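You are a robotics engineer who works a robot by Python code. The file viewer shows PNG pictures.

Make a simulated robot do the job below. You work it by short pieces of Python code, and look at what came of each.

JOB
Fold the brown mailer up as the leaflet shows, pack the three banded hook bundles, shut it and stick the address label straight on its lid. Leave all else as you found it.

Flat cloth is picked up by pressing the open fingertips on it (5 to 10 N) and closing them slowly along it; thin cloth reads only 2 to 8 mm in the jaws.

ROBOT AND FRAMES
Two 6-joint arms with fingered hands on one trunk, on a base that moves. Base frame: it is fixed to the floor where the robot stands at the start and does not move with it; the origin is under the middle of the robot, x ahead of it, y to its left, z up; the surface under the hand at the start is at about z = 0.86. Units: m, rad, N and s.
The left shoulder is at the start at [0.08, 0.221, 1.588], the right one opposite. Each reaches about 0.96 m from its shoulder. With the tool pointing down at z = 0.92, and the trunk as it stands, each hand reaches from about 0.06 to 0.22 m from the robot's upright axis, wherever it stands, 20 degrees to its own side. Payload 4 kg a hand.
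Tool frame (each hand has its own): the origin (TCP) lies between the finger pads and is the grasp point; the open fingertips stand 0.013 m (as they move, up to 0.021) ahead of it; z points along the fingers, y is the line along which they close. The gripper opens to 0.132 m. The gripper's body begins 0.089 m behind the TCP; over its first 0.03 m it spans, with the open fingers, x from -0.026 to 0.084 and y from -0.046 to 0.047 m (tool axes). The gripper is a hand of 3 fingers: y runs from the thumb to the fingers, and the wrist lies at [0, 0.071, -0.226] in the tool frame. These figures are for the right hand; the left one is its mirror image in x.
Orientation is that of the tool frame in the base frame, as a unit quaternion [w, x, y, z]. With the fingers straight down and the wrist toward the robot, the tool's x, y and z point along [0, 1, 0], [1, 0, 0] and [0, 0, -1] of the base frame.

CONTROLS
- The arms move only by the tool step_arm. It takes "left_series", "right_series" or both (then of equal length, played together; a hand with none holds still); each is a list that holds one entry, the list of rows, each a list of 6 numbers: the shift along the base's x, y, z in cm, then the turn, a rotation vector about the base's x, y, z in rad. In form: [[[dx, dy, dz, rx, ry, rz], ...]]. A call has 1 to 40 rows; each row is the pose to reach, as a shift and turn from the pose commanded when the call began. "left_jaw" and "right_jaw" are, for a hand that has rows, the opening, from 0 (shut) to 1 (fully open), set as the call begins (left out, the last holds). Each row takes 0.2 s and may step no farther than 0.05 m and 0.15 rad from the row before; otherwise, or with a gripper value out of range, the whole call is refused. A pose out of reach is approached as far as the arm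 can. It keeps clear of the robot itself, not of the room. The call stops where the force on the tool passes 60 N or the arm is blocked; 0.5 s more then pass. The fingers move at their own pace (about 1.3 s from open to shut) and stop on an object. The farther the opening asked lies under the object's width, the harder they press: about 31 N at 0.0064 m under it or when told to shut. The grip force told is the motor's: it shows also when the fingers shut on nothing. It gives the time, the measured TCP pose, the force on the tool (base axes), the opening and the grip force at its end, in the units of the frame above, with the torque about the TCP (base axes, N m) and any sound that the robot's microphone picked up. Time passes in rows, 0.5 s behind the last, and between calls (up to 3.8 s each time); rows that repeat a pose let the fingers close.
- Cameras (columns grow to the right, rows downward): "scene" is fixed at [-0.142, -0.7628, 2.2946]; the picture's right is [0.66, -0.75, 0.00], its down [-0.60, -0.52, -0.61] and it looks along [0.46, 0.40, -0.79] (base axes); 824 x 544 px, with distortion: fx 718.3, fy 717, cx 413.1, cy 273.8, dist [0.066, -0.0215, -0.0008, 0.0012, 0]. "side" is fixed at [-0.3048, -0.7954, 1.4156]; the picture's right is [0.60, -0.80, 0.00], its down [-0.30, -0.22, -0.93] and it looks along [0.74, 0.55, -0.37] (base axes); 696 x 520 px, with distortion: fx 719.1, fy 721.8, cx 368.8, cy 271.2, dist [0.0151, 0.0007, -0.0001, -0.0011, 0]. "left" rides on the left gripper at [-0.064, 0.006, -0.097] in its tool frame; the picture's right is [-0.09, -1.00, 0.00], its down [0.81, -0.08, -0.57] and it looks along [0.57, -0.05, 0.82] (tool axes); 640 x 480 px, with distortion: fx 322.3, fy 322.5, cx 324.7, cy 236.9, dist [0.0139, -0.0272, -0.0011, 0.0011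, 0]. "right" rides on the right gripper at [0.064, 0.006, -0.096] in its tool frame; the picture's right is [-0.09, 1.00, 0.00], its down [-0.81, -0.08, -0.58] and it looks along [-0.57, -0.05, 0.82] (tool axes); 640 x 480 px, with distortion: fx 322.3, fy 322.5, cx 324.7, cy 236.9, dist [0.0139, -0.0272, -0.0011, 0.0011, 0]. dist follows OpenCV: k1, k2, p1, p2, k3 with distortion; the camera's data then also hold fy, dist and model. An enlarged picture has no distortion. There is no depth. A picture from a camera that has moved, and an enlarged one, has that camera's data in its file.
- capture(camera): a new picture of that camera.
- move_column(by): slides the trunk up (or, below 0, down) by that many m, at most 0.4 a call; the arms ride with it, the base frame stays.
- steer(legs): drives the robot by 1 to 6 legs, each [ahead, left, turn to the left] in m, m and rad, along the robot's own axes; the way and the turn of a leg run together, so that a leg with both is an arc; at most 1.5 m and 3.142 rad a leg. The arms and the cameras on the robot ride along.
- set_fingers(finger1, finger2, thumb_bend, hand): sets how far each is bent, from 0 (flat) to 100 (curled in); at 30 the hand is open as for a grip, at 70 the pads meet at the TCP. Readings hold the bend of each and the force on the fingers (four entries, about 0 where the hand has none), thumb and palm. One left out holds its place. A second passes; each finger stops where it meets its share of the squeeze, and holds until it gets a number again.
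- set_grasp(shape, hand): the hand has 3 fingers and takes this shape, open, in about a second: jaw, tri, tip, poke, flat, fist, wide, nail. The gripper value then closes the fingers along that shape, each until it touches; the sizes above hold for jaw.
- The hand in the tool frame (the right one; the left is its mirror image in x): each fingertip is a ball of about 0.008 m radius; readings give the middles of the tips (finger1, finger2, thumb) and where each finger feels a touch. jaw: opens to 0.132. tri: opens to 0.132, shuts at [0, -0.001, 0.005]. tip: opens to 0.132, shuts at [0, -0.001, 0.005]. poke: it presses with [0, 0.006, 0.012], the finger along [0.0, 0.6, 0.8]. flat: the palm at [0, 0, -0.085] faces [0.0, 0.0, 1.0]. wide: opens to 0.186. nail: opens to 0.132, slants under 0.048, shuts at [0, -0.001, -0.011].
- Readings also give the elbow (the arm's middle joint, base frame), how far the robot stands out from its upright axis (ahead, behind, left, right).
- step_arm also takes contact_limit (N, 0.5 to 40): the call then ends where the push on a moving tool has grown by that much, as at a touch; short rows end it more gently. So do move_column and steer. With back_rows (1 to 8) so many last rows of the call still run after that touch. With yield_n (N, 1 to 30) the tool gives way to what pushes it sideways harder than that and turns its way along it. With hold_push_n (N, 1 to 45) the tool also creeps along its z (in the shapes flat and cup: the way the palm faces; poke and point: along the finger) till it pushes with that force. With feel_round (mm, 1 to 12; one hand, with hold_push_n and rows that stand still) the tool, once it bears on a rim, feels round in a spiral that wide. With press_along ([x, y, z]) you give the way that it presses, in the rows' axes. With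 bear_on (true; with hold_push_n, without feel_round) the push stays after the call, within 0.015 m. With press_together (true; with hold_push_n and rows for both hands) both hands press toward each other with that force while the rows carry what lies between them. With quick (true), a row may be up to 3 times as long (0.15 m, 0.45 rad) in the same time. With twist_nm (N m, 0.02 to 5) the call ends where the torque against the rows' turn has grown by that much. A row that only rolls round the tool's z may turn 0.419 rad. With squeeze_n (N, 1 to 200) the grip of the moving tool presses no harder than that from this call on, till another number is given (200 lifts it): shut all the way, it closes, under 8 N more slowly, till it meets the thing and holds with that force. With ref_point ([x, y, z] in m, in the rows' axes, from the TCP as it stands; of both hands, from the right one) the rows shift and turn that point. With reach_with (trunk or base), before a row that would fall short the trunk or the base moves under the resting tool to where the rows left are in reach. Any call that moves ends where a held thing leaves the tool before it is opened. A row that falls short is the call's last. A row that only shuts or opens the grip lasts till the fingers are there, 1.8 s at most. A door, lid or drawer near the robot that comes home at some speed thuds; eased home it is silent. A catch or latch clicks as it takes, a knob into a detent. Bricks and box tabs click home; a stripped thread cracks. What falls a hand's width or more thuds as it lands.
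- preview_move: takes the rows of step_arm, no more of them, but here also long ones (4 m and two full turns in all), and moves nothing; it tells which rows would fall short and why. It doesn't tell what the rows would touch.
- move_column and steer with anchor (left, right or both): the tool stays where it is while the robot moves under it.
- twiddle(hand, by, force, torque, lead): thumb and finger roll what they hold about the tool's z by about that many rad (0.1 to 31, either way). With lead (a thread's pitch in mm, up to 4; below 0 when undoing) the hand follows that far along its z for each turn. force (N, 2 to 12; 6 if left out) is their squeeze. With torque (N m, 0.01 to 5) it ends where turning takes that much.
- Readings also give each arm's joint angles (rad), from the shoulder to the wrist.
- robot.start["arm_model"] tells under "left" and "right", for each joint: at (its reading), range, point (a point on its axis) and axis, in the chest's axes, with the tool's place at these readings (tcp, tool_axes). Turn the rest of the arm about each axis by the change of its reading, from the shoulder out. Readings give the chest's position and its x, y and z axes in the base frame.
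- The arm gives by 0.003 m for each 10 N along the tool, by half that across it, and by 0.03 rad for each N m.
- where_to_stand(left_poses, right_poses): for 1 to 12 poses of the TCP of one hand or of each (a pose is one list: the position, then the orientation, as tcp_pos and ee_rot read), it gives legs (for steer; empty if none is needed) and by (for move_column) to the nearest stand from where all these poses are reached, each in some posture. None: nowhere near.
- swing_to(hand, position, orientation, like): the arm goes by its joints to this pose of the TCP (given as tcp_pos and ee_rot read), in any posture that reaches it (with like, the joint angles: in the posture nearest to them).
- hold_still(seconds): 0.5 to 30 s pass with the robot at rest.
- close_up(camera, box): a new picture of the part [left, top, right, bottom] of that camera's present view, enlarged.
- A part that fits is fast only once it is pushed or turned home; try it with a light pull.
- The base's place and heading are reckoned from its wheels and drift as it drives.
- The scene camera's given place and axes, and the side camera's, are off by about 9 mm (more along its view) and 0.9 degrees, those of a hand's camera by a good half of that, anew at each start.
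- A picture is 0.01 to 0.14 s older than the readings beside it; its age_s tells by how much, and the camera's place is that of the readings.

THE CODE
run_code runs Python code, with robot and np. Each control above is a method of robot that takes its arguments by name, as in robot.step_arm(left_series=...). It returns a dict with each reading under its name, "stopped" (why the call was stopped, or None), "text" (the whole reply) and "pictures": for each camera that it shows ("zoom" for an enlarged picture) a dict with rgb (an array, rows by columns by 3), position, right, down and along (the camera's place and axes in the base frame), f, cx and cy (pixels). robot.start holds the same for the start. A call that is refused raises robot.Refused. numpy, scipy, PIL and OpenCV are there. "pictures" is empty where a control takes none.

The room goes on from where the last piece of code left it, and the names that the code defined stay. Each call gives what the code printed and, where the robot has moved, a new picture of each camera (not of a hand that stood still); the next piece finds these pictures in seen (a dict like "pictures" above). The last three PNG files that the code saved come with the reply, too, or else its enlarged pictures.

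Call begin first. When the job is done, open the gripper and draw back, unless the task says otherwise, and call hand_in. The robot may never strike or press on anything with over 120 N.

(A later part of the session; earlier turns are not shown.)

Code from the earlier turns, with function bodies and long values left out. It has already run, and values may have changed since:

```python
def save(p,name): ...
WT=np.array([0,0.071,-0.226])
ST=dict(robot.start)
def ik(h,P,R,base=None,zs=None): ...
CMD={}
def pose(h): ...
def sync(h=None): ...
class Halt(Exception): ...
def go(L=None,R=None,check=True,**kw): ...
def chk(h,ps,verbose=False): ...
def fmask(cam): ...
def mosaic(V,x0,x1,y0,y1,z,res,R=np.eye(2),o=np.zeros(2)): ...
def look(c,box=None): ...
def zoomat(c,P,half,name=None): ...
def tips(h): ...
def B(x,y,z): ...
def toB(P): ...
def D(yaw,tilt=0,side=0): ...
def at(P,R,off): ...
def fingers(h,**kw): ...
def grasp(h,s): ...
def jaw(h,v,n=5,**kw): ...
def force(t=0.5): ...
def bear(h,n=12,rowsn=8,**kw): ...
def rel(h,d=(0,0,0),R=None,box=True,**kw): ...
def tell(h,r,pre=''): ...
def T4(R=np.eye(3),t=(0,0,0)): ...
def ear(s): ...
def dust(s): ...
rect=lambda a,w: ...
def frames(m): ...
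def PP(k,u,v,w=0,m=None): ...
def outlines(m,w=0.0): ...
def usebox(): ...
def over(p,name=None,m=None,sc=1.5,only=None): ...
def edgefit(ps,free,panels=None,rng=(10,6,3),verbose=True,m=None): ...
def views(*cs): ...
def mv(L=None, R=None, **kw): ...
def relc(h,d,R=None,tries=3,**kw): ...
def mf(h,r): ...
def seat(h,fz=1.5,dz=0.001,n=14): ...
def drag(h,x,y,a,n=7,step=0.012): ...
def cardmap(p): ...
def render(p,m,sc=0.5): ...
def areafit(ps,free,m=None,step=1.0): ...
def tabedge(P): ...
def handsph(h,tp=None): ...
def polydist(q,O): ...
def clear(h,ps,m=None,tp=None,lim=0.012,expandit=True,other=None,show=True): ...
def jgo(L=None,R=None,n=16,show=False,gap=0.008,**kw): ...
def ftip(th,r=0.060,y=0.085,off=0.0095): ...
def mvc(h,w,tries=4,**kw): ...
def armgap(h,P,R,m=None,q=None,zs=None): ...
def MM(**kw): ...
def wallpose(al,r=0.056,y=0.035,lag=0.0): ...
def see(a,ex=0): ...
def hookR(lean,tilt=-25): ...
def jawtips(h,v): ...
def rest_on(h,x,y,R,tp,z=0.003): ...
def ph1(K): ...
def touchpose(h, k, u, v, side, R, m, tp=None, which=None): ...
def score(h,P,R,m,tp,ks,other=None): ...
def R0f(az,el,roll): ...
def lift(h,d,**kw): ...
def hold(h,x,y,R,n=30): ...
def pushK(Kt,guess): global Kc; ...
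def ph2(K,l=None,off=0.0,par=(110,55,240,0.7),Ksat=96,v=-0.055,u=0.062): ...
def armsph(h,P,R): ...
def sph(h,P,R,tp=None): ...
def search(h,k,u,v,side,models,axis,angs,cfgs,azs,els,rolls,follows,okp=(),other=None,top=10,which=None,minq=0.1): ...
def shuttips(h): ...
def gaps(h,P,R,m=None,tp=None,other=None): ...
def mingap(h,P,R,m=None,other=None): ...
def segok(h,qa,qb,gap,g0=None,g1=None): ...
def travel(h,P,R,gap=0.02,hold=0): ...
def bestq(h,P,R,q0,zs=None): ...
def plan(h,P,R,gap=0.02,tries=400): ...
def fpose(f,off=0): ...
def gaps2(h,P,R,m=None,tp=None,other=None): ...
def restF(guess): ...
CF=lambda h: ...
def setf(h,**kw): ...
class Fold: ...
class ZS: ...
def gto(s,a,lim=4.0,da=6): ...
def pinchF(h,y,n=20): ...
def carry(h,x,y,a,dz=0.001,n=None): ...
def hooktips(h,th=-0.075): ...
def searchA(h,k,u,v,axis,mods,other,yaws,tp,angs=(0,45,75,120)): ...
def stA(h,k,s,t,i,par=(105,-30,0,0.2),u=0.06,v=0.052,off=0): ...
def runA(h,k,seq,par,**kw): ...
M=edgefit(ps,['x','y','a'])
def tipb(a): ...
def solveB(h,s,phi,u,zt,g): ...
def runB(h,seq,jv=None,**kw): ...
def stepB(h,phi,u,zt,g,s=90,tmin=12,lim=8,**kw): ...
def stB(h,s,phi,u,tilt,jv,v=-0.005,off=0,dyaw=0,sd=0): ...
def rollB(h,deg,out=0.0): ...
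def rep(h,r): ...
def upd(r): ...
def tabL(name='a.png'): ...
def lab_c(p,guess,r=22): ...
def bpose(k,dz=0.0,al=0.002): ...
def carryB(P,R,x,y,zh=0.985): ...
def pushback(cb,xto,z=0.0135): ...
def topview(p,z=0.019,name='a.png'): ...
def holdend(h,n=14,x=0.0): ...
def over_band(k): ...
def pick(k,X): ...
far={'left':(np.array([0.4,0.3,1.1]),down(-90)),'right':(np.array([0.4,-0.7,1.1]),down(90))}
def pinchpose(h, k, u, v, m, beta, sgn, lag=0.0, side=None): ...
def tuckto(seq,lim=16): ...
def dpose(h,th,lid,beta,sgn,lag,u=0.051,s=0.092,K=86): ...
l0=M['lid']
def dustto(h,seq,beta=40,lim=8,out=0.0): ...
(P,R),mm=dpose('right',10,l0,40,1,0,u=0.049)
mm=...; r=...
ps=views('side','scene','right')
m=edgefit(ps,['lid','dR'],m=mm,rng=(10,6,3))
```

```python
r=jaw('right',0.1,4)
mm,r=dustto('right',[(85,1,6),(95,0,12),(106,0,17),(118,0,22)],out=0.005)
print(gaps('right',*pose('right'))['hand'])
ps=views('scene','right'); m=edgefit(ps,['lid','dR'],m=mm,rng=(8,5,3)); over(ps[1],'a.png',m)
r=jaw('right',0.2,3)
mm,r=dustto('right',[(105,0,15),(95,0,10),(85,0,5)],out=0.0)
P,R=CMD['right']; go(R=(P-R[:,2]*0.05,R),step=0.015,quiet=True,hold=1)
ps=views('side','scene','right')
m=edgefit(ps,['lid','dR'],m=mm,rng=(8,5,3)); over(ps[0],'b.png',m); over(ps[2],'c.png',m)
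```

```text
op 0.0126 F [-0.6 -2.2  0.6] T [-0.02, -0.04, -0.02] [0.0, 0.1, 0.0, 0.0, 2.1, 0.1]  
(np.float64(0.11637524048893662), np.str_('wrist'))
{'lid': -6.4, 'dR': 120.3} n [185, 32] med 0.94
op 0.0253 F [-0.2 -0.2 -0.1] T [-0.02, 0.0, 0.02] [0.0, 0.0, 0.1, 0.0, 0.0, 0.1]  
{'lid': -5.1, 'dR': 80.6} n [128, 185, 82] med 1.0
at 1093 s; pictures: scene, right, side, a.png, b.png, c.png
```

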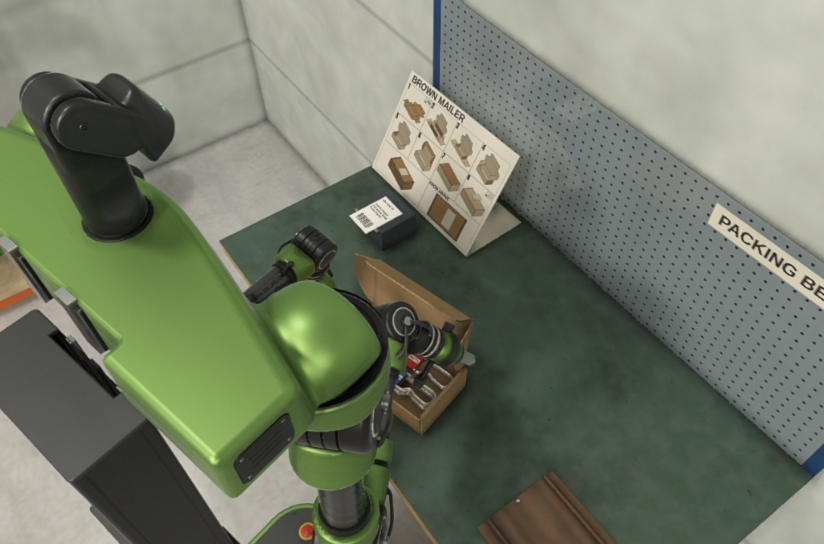

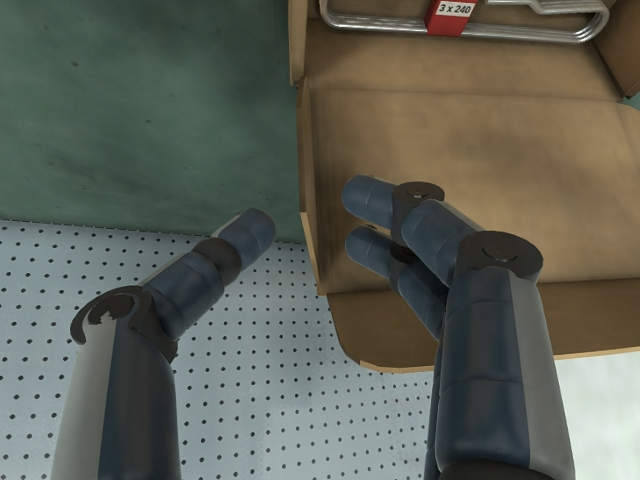

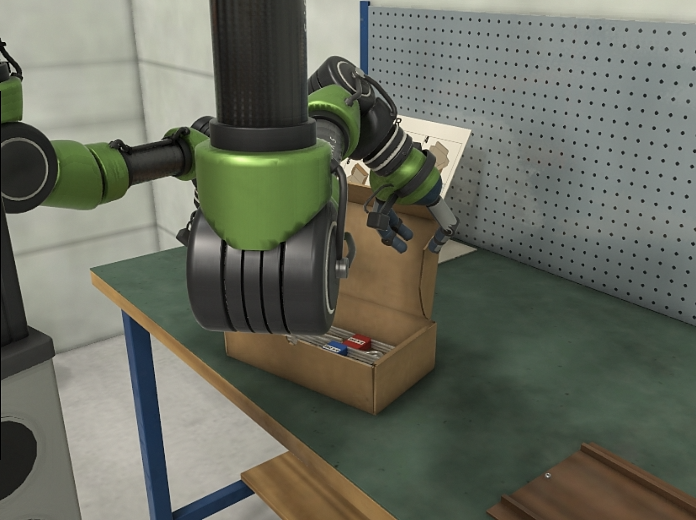

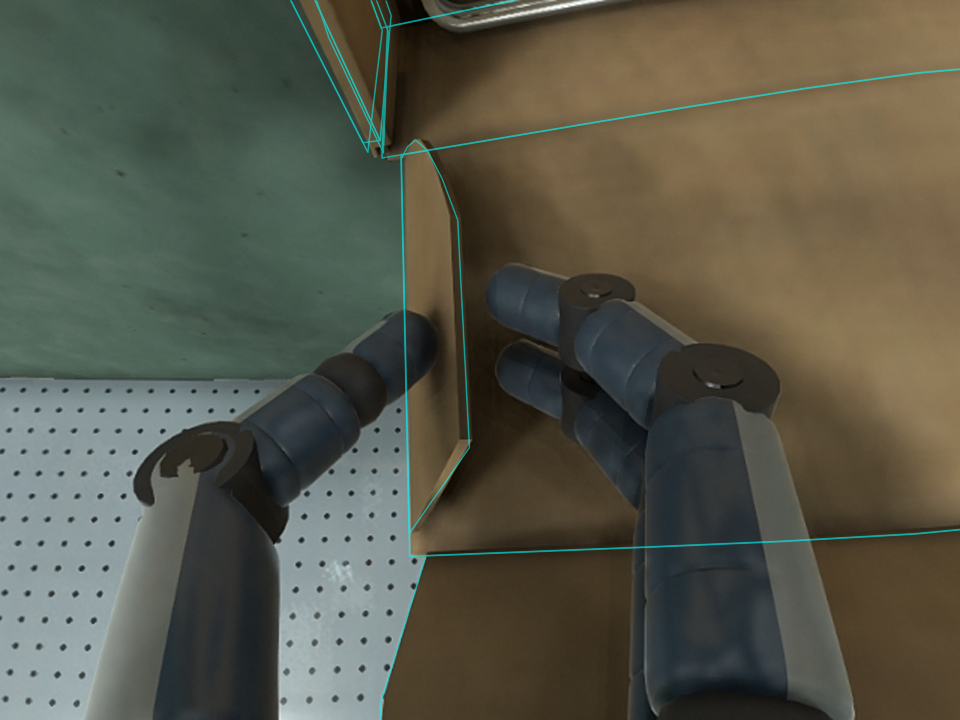

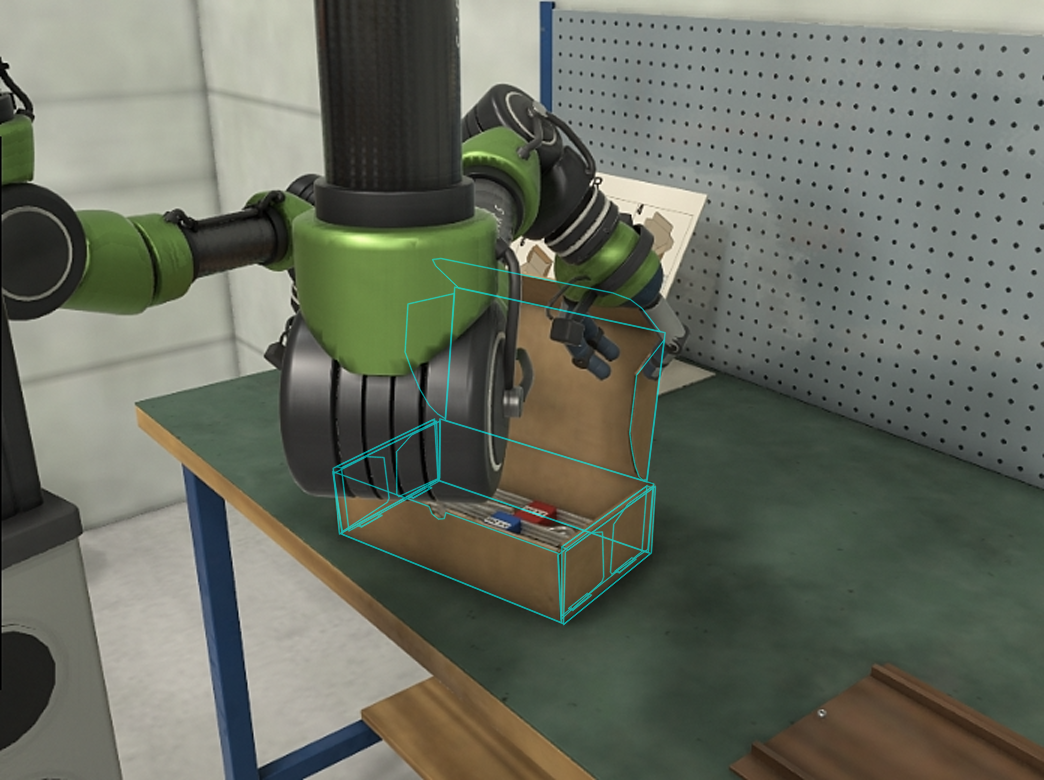

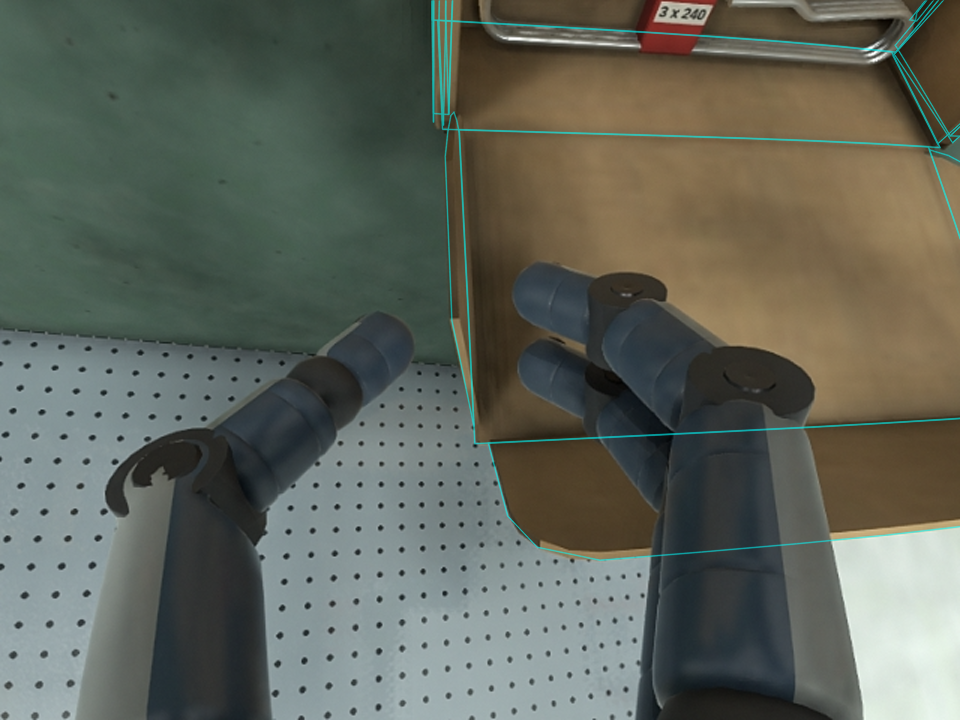

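```python
M.update(dR=82)
(P,R),mm=dpose('right',84,l0,40,1,5,u=0.049); go(R=(P,R),step=0.015,quiet=True); jaw('right',0.1,3)
mm,r=dustto('right',[(95,0,12),(106,0,17),(116,0,22),(124,0,26)],out=0.005)
r=jaw('right',0.2,3)
mm,r=dustto('right',[(110,0,18),(98,0,10),(88,0,3)],out=0.0)
P,R=CMD['right']; go(R=(P-R[:,2]*0.05,R),step=0.015,quiet=True,hold=1)
ps=views('side','scene','right')
m=edgefit(ps,['lid','dR'],m=mm,rng=(6,4,3)); over(ps[2],'b.png',m)
z=look('right',[250,40,410,320][:2]+[250+160,40+120]); save(look('right',[200,40,440,320]),'c.png')
```

```text
op 0.0133 F [-0.3 -2.2  0.5] T [0.0, 0.02, -0.02] [0.0, 0.0, 0.0, 0.0, 2.2, 0.0]  
op 0.0253 F [ 0.4 -0.1  0.2] T [0.03, -0.01, -0.01] [0.1, 0.0, 0.1, 0.1, 0.0, 0.0]  
{'lid': -5.6, 'dR': 88.1} n [139, 181, 55] med 1.0
at 1103 s; pictures: scene, right, side, b.png, c.png
```

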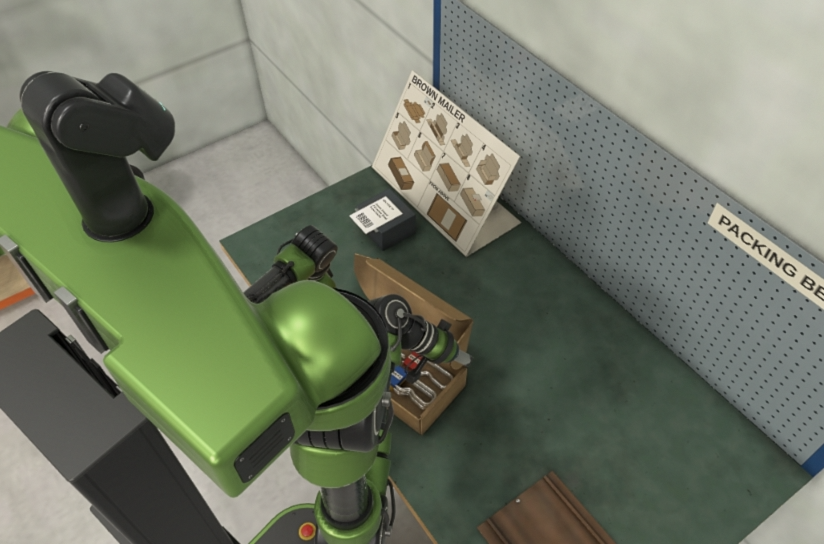

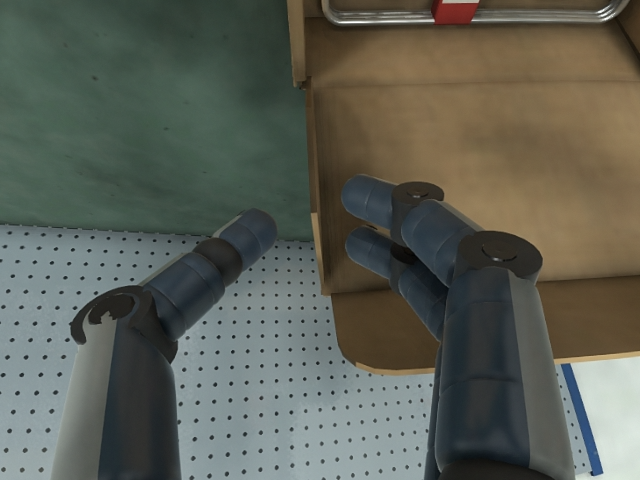

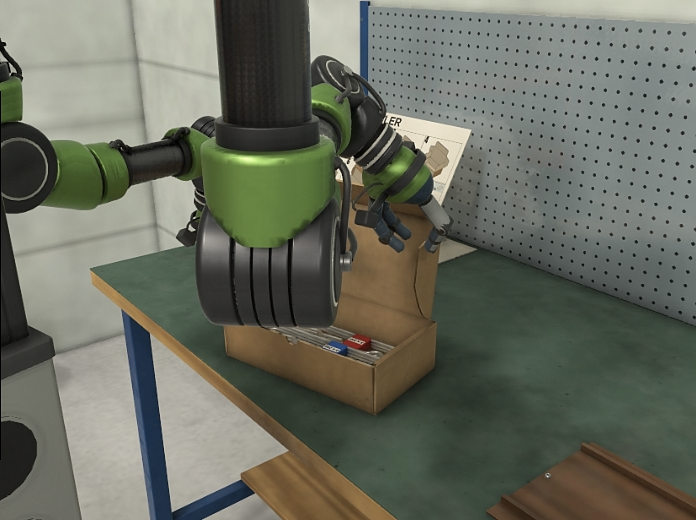

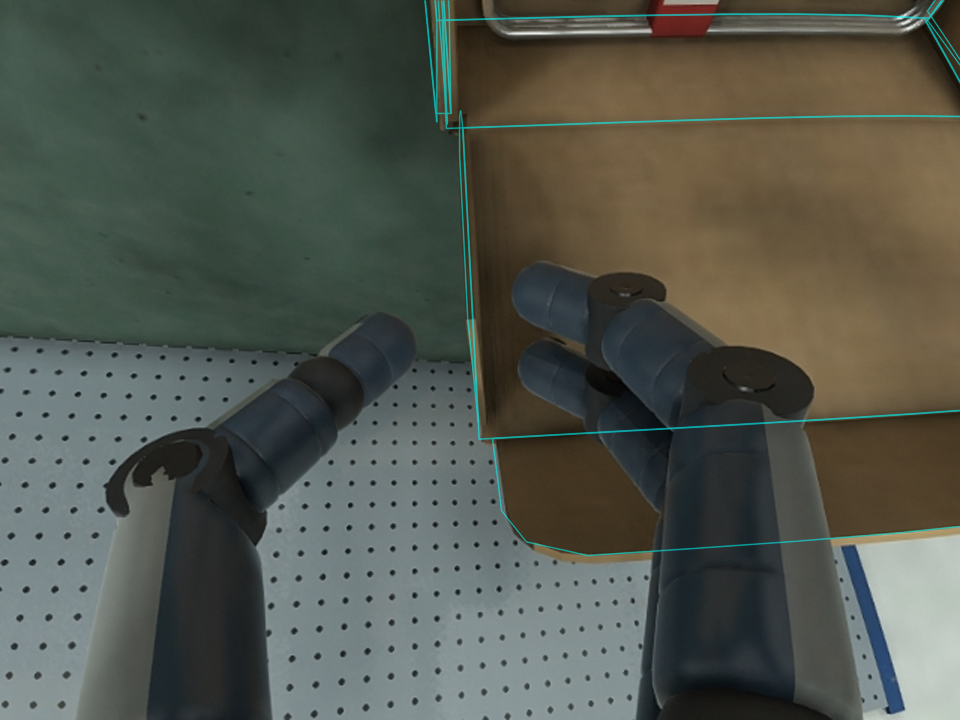

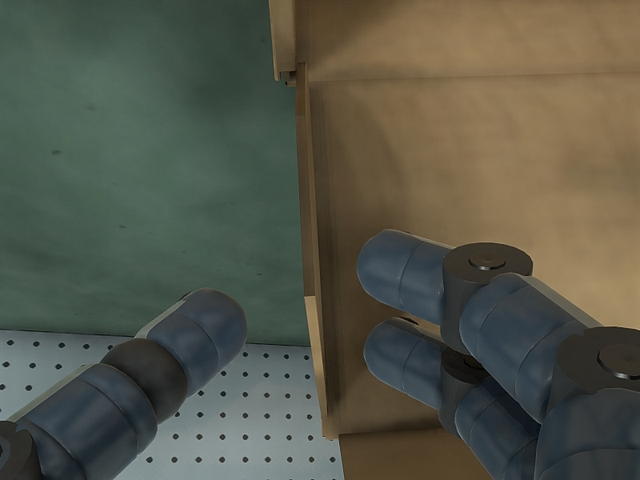

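```python
M.update(dR=88,lid=-5.6)
lift('left',[0,0.0,0.03],step=0.01); relc('left',[0,0.05,0.03],step=0.03)
for beta in (40,33,26):
    print(beta,[np.round([t[0] for t in ik('left',*dpose('left',th,l0+f,beta,1,lag,u=0.049)[0]) if t[1][4]<0],2) for th,f,lag in ((0,0,0),(18,5,0),(45,9,0),(80,3,4),(106,0,17),(124,0,26))],
      {k:round(d*1e3) for k,(d,n) in gaps('left',*dpose('left',124,l0,beta,1,26,u=0.049)[0],m=MM(dL=124),tp=jawtips('left',0.2),other=far['right']).items() if d<0.02})
holdend('right',n=25,x=-0.015)
```

```text
40 [array([-0.06]), array([0.03]), array([0.57]), array([0.56]), array([0.37]), array([0.21])] {'lid': 19, 'tuck': 19, 'dL': 6}
33 [array([-0.09]), array([0.1]), array([0.55]), array([0.57]), array([0.29]), array([0.14])] {'lid': 18, 'tuck': 9, 'dL': 5}
26 [array([-0.11]), array([0.16]), array([0.55]), array([0.46]), array([0.2]), array([0.07])] {'lid': 17, 'tuck': 1, 'dL': 5}
{'eFR': (5, 'f1_d'), 'sR': (1, 'f1_d'), 'tR': (-1, 'f1_d'), 'iR': (1, 'f1_d'), 'hand': (287, 'arm')}
op 0.041 F [-3.4 -3.1 19.6] T [0.86, 0.01, 0.12] [12.0, 12.9, 0.0, 0.2, 0.0, 0.0]
at 1114 s; pictures: scene, right, left, side
```

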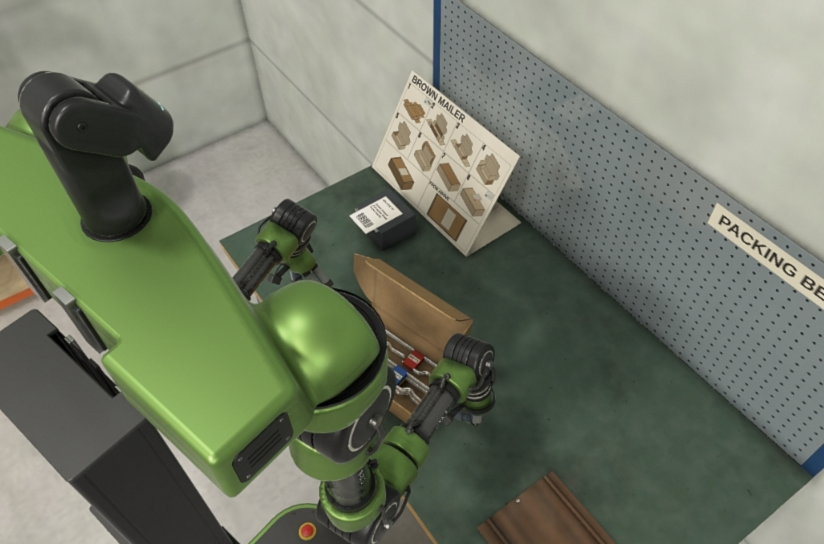

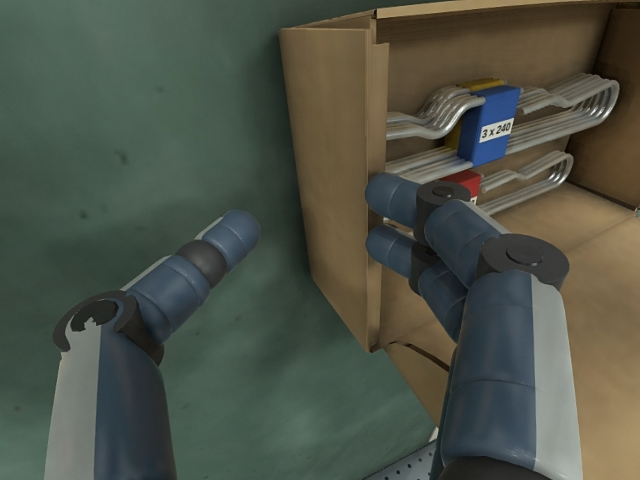

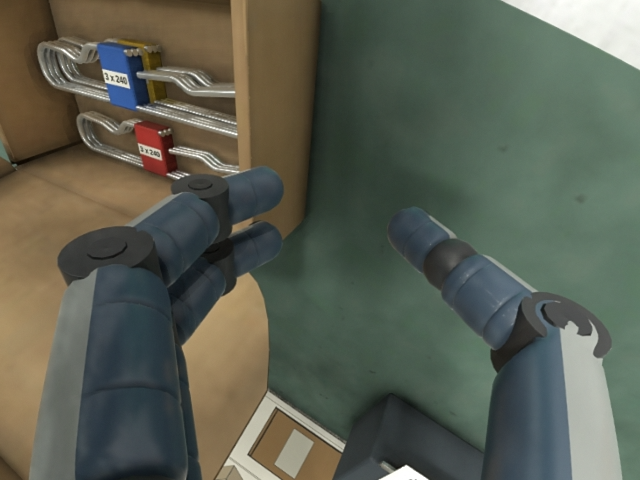

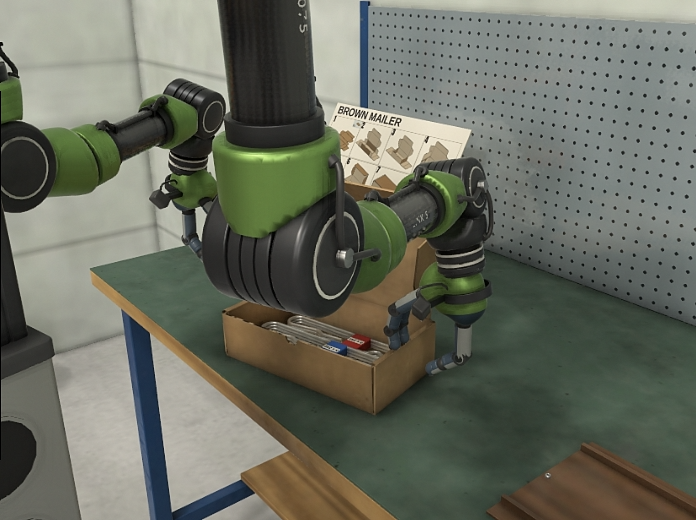

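```python
M.update(dL=0)
jaw('left',0.25,3)
(P,R),mm=dpose('left',0,l0,40,1,-28,u=0.049); print(ik('left',P,R)[:1],{k:(round(d*1e3),str(n)) for k,(d,n) in gaps('left',P,R).items() if d<0.02})
zin=dpose('left',0,l0,40,1,0,u=0.049)[0][1][:,2]
print(ik('left',P-zin*0.045,R)[:1]); clear('left',[(P-zin*t,R) for t in (0.045,0.03,0.015,0)],expandit=False)
travel('left',P-zin*0.045,R,gap=0.012); sync('left'); go(L=(P-zin*0.045,R),quiet=True,hold=1)
ps=views('scene','left')
m=edgefit(ps,['lid','dL'],rng=(6,4,3)); over(ps[1],'b.png',m)
```

```text
[(0.3264142444320459, array([ 0.2546, -0.0749,  1.7903,  0.3406, -1.0077, -2.6756]))] {'dL': (7, 'f2_d')}
[(0.28789266209640196, array([ 0.3281, -0.0331,  1.8454,  0.3734, -1.1238, -2.7141]))]
left gaps: dL 7mm(f2_d@3/4)
{'lid': -5.5, 'dL': -1.7} n [110, 155] med 0.5
at 1121 s; pictures: scene, left, side, b.png
```

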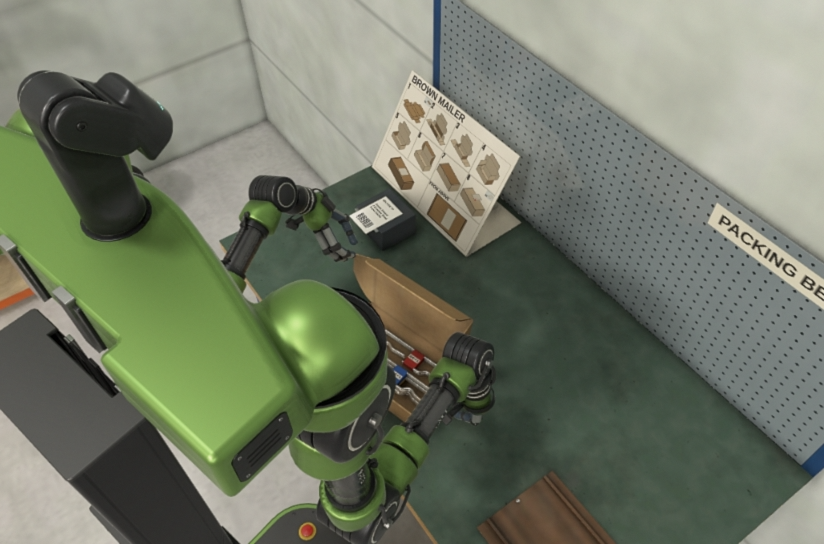

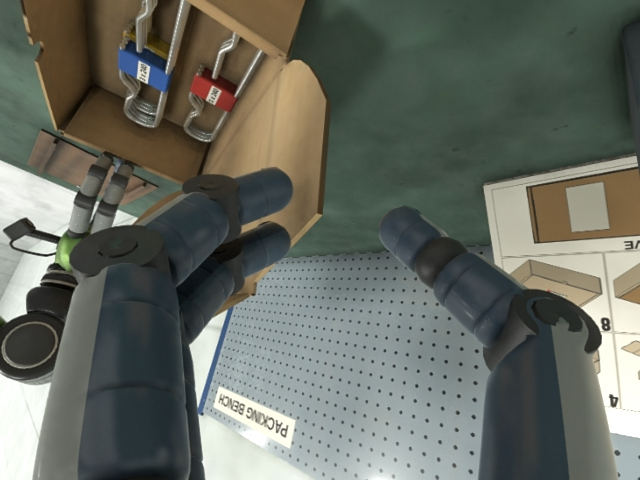

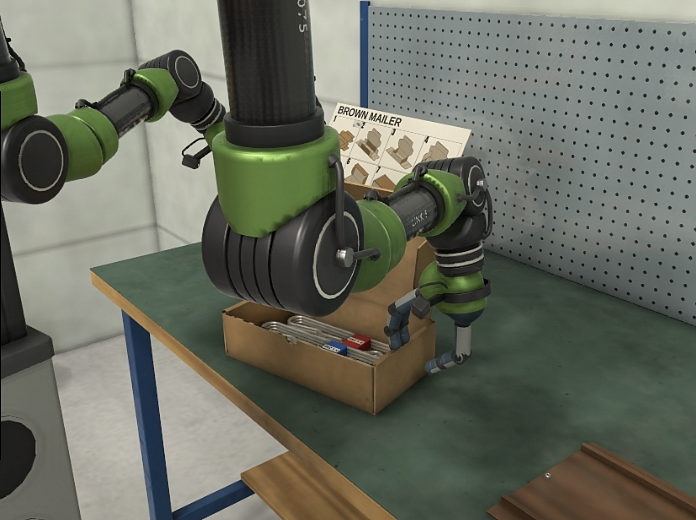

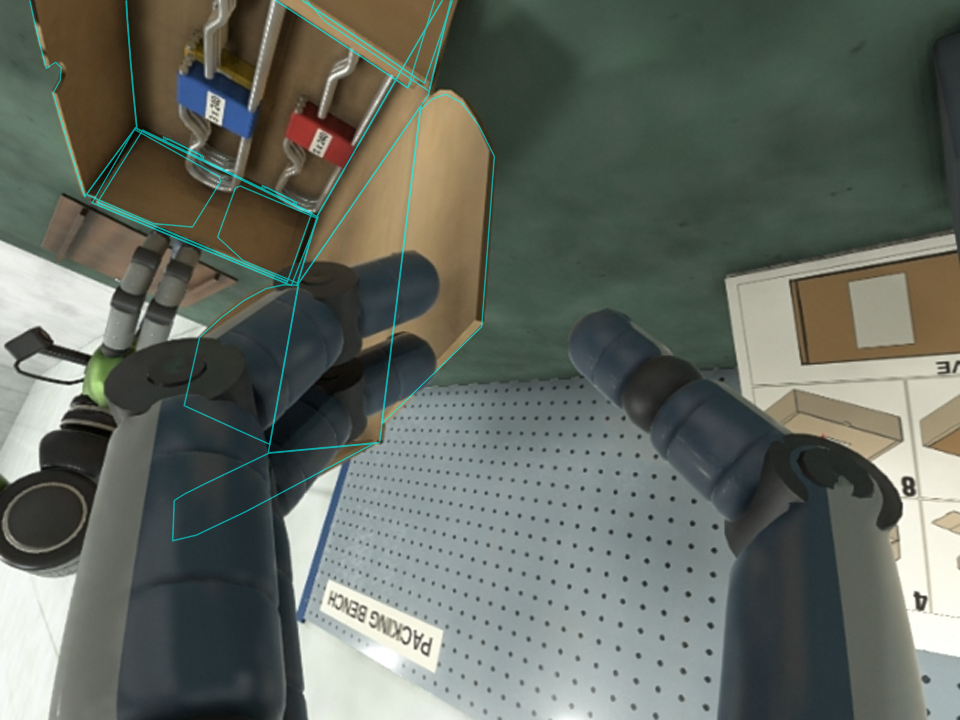

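```python
go(L=(P,R),step=0.012,quiet=True,hold=1)
jaw('left',0.11,3)
mm,r=dustto('left',[(8,4,-20),(18,9,-11),(28,12,-3)],out=0.005)
ps=views('scene','left'); m=edgefit(ps,['lid','dL'],m=mm,rng=(12,6,3)); over(ps[1],'a.png',m)
r=jaw('left',0.0,5,squeeze_n=12); rep('left',r)
mm,r=dustto('left',[(38,11,0),(48,9,0),(60,7,0),(70,5,2),(80,3,4)])
ps=views('scene','left'); m=edgefit(ps,['lid','dL'],m=mm,rng=(10,6,3)); over(ps[1],'b.png',m)
```

```text
op 0.0137 F [ 1.9  1.8 -0.2] T [0.04, -0.02, -0.01] [0.1, 0.0, 0.0, 0.0, 2.3, 0.0]  
{'lid': 9.9, 'dL': 14.5} n [93, 124] med 1.0
op 0.005 F [1.4 1.2 0.1] T [-0.02, 0.01, -0.01] [1.8, 5.6, 0.1, 0.1, 8.5, 0.0]  
op 0.0042 F [-0.4  2.5 -2.2] T [0.02, 0.06, -0.01] [4.2, 3.3, 0.0, 0.0, 9.9, 0.1]  
{'lid': -1.5, 'dL': 77.8} n [92, 9] med 0.46
at 1134 s; pictures: scene, left, side, a.png, b.png
```

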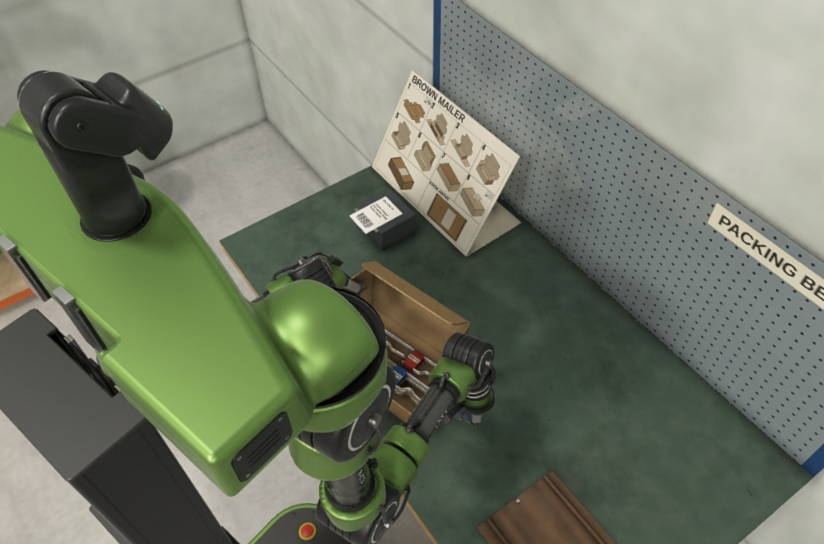

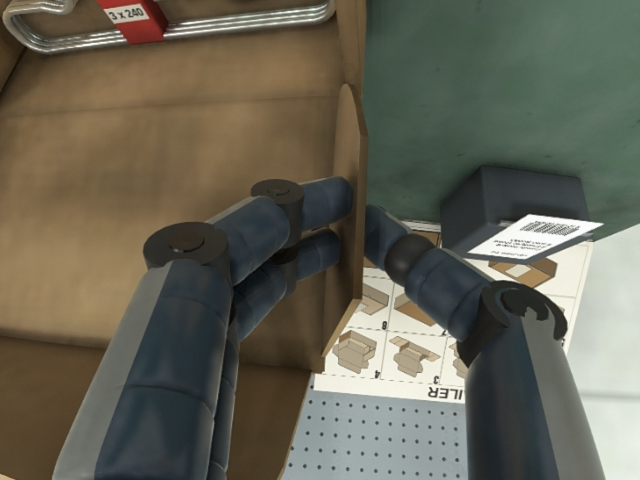

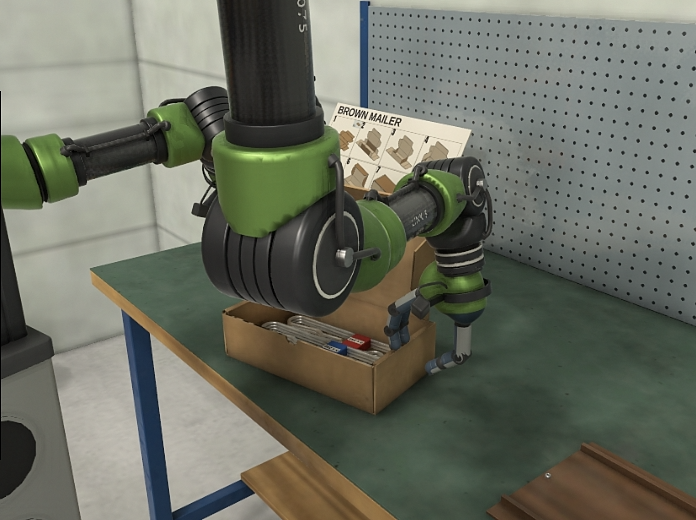

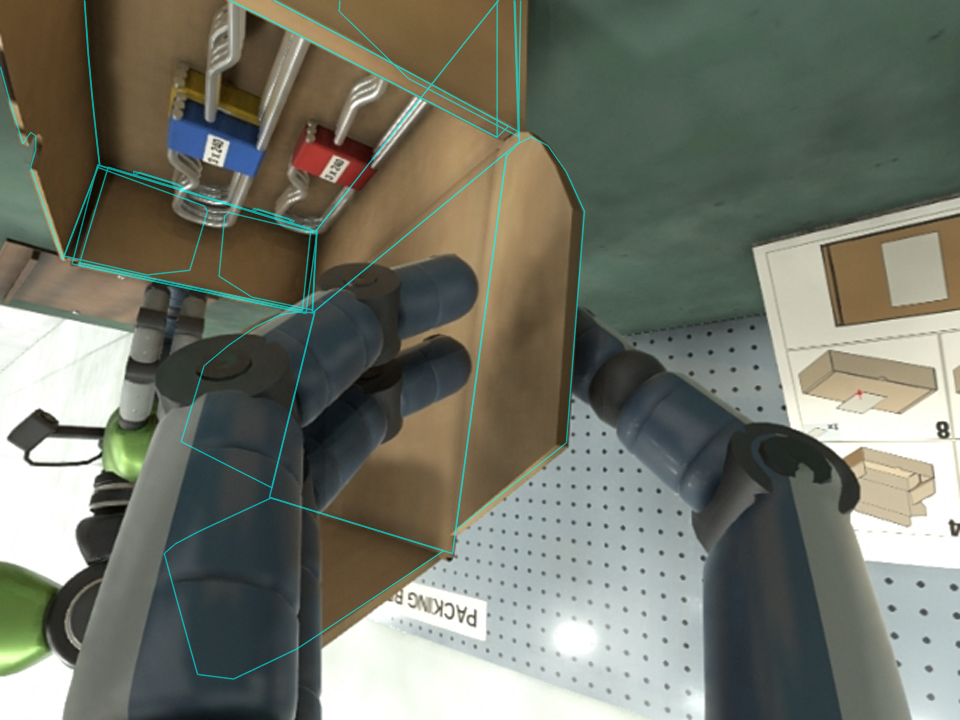

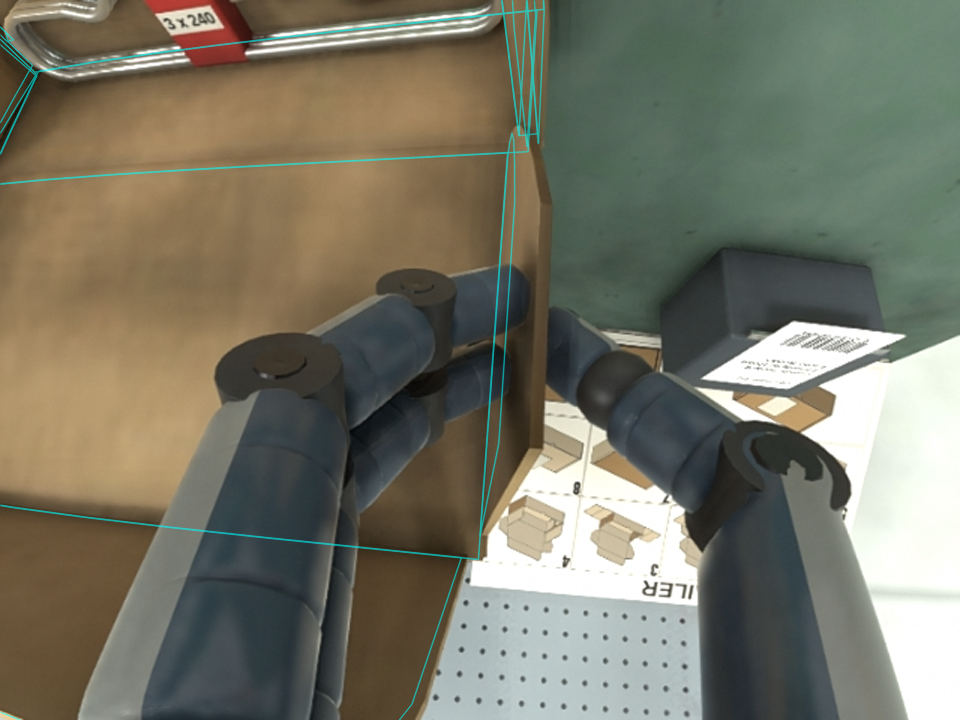

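```python
print(ST['left_fingertips'])
r=jaw('left',0.1,4); print(ST['left_fingertips'])
mm,r=dustto('left',[(85,1,6),(95,0,12),(106,0,17),(118,0,22)],out=0.005); print(ST['left_fingertips'],gaps('left',*pose('left'))['hand'])
ps=views('left'); m=edgefit(ps,['y','lid','dL'],m=mm,rng=(12,6,3)); over(ps[0],'a.png',m)
r=jaw('left',0.2,3)
mm,r=dustto('left',[(105,0,15),(92,0,8),(80,0,0)],out=0.0)
P,R=CMD['left']; go(L=(P-R[:,2]*0.05,R),step=0.015,quiet=True,hold=1)
ps=views('left')
m=edgefit(ps,['y','lid','dL'],m=mm,rng=(10,5,3)); over(ps[0],'c.png',m)
```

```text
[[-0.0119, 0.0019, 0.0035], [0.0118, 0.0029, 0.0037], [-0.0004, -0.0124, 0.0036]]
[[-0.0122, 0.006, 0.0029], [0.0117, 0.0081, 0.0048], [-0.0005, -0.0177, 0.0027]]
op 0.0129 F [-1.5  2.4  0.5] T [-0.01, -0.03, 0.01] [0.0, 0.0, 0.0, 0.0, 2.5, 0.0]  
[[-0.0122, 0.006, 0.0029], [0.0117, 0.0081, 0.0048], [0.0001, -0.0165, 0.0022]] (np.float64(0.11565283496999393), np.str_('wrist'))
{'y': -0.1647, 'lid': -3.6, 'dL': 120.6} n [43] med 0.49
op 0.0272 F [0.1 0.2 0.1] T [0.0, 0.01, 0.02] [0.1, 0.1, 0.1, 0.1, 0.1, 0.1]  
{'y': -0.1657, 'lid': -0.4, 'dL': 76.5} n [57] med 0.34
at 1144 s; pictures: scene, left, side, a.png, c.png
```

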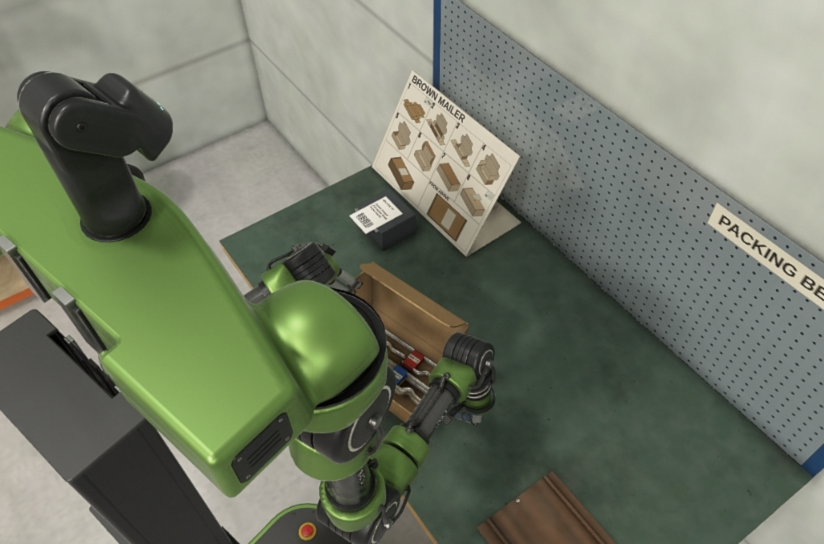

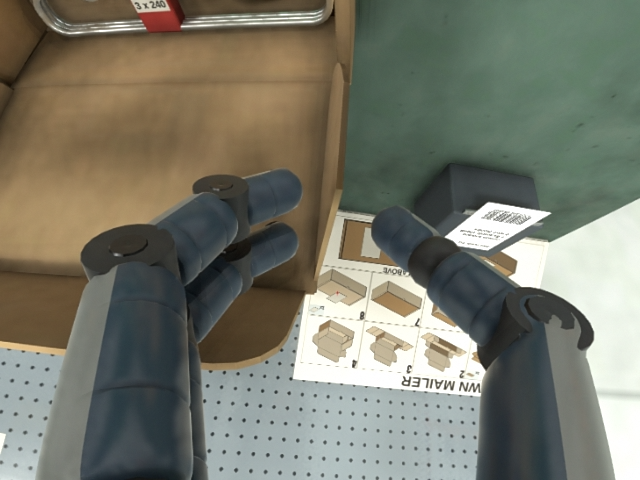

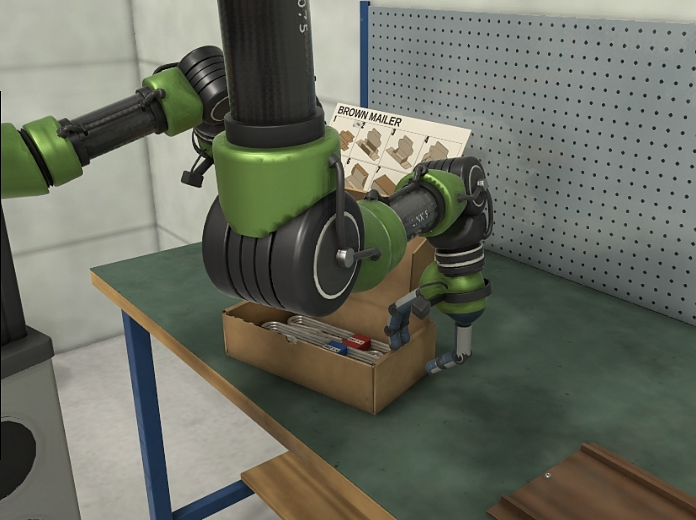

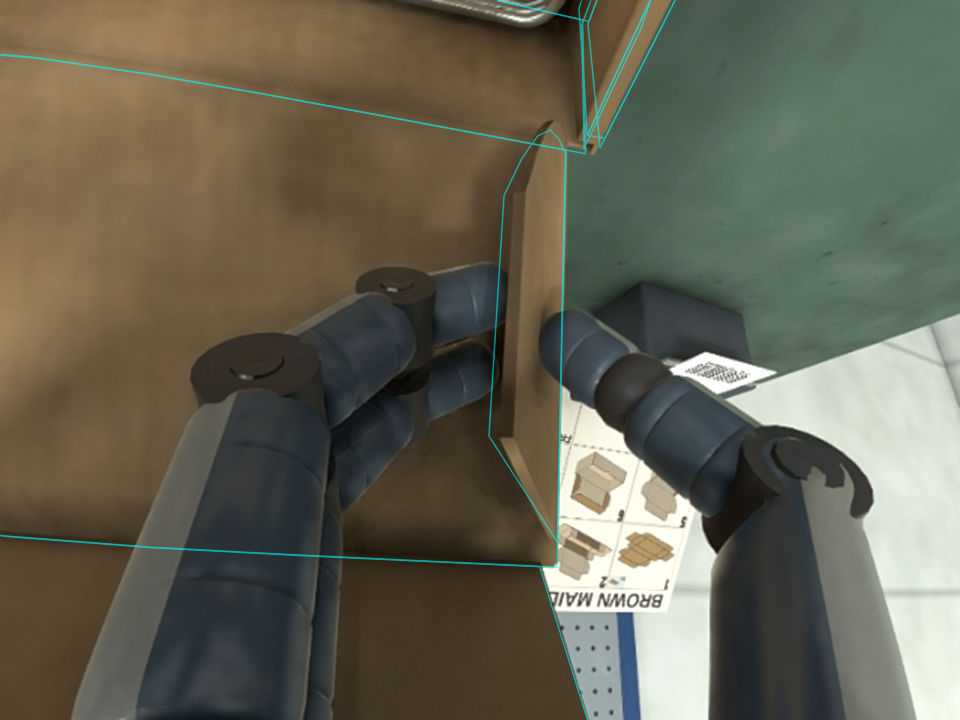

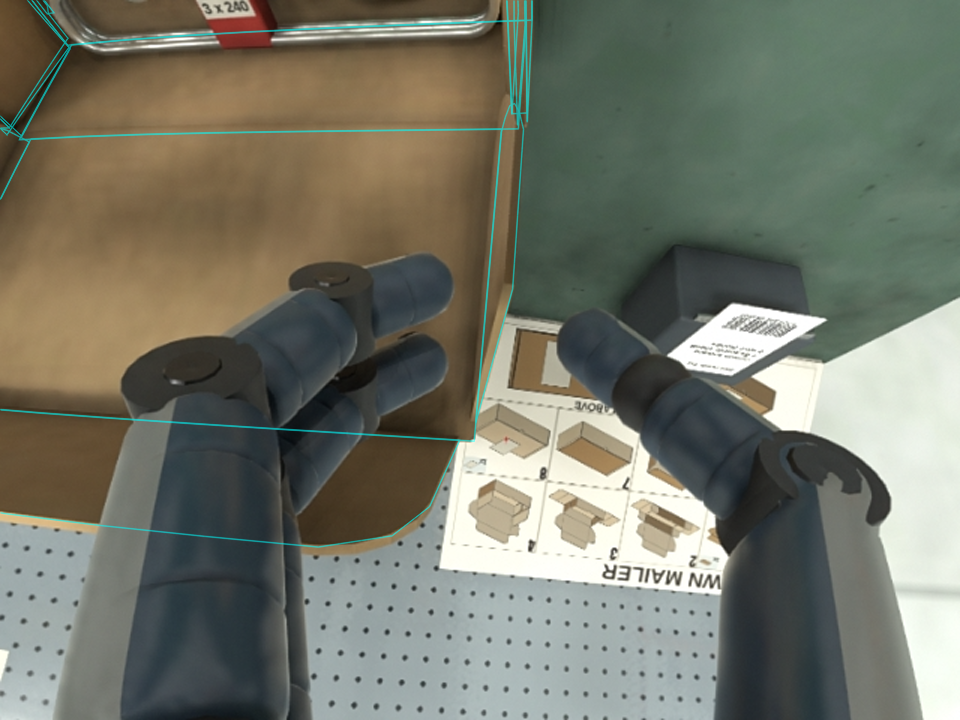

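```python
M.update(dL=78,lid=-0.5); l0=-2.5
(P,R),mm=dpose('left',79,-0.5,40,1,0,u=0.049); go(L=(P,R),step=0.015,quiet=True); jaw('left',0.1,3)
mm,r=dustto('left',[(92,1,9),(106,0,17),(117,0,23),(127,0,28)],out=0.005); print(ST['left_fingertips'])
r=jaw('left',0.2,3)
mm,r=dustto('left',[(112,0,18),(98,1,10),(88,2,3)],out=0.0)
P,R=CMD['left']; go(L=(P-R[:,2]*0.05,R),step=0.015,quiet=True,hold=1)
ps=views('left')
m=edgefit(ps,['y','lid','dL','tuck'],m=mm,rng=(8,5,3)); over(ps[0],'b.png',m); save(look('left',[200,40,440,320]),'c.png')
```

```text
op 0.0138 F [-0.9  3.4 -0.1] T [-0.02, -0.02, -0.01] [0.0, 0.0, 0.0, 0.0, 2.7, 0.0]  
[[-0.0122, 0.0152, 0.0061], [0.012, 0.0142, 0.0057], [-0.0001, -0.0169, 0.0043]]
op 0.025 F [ 0.4 -0.   0.1] T [0.01, -0.01, -0.01] [0.1, 0.1, 0.0, 0.1, 0.0, 0.1]  
{'y': -0.1661, 'lid': -3.8, 'dL': 85.8, 'tuck': 55.6} n [66] med 0.43
at 1154 s; pictures: scene, left, side, b.png, c.png
```

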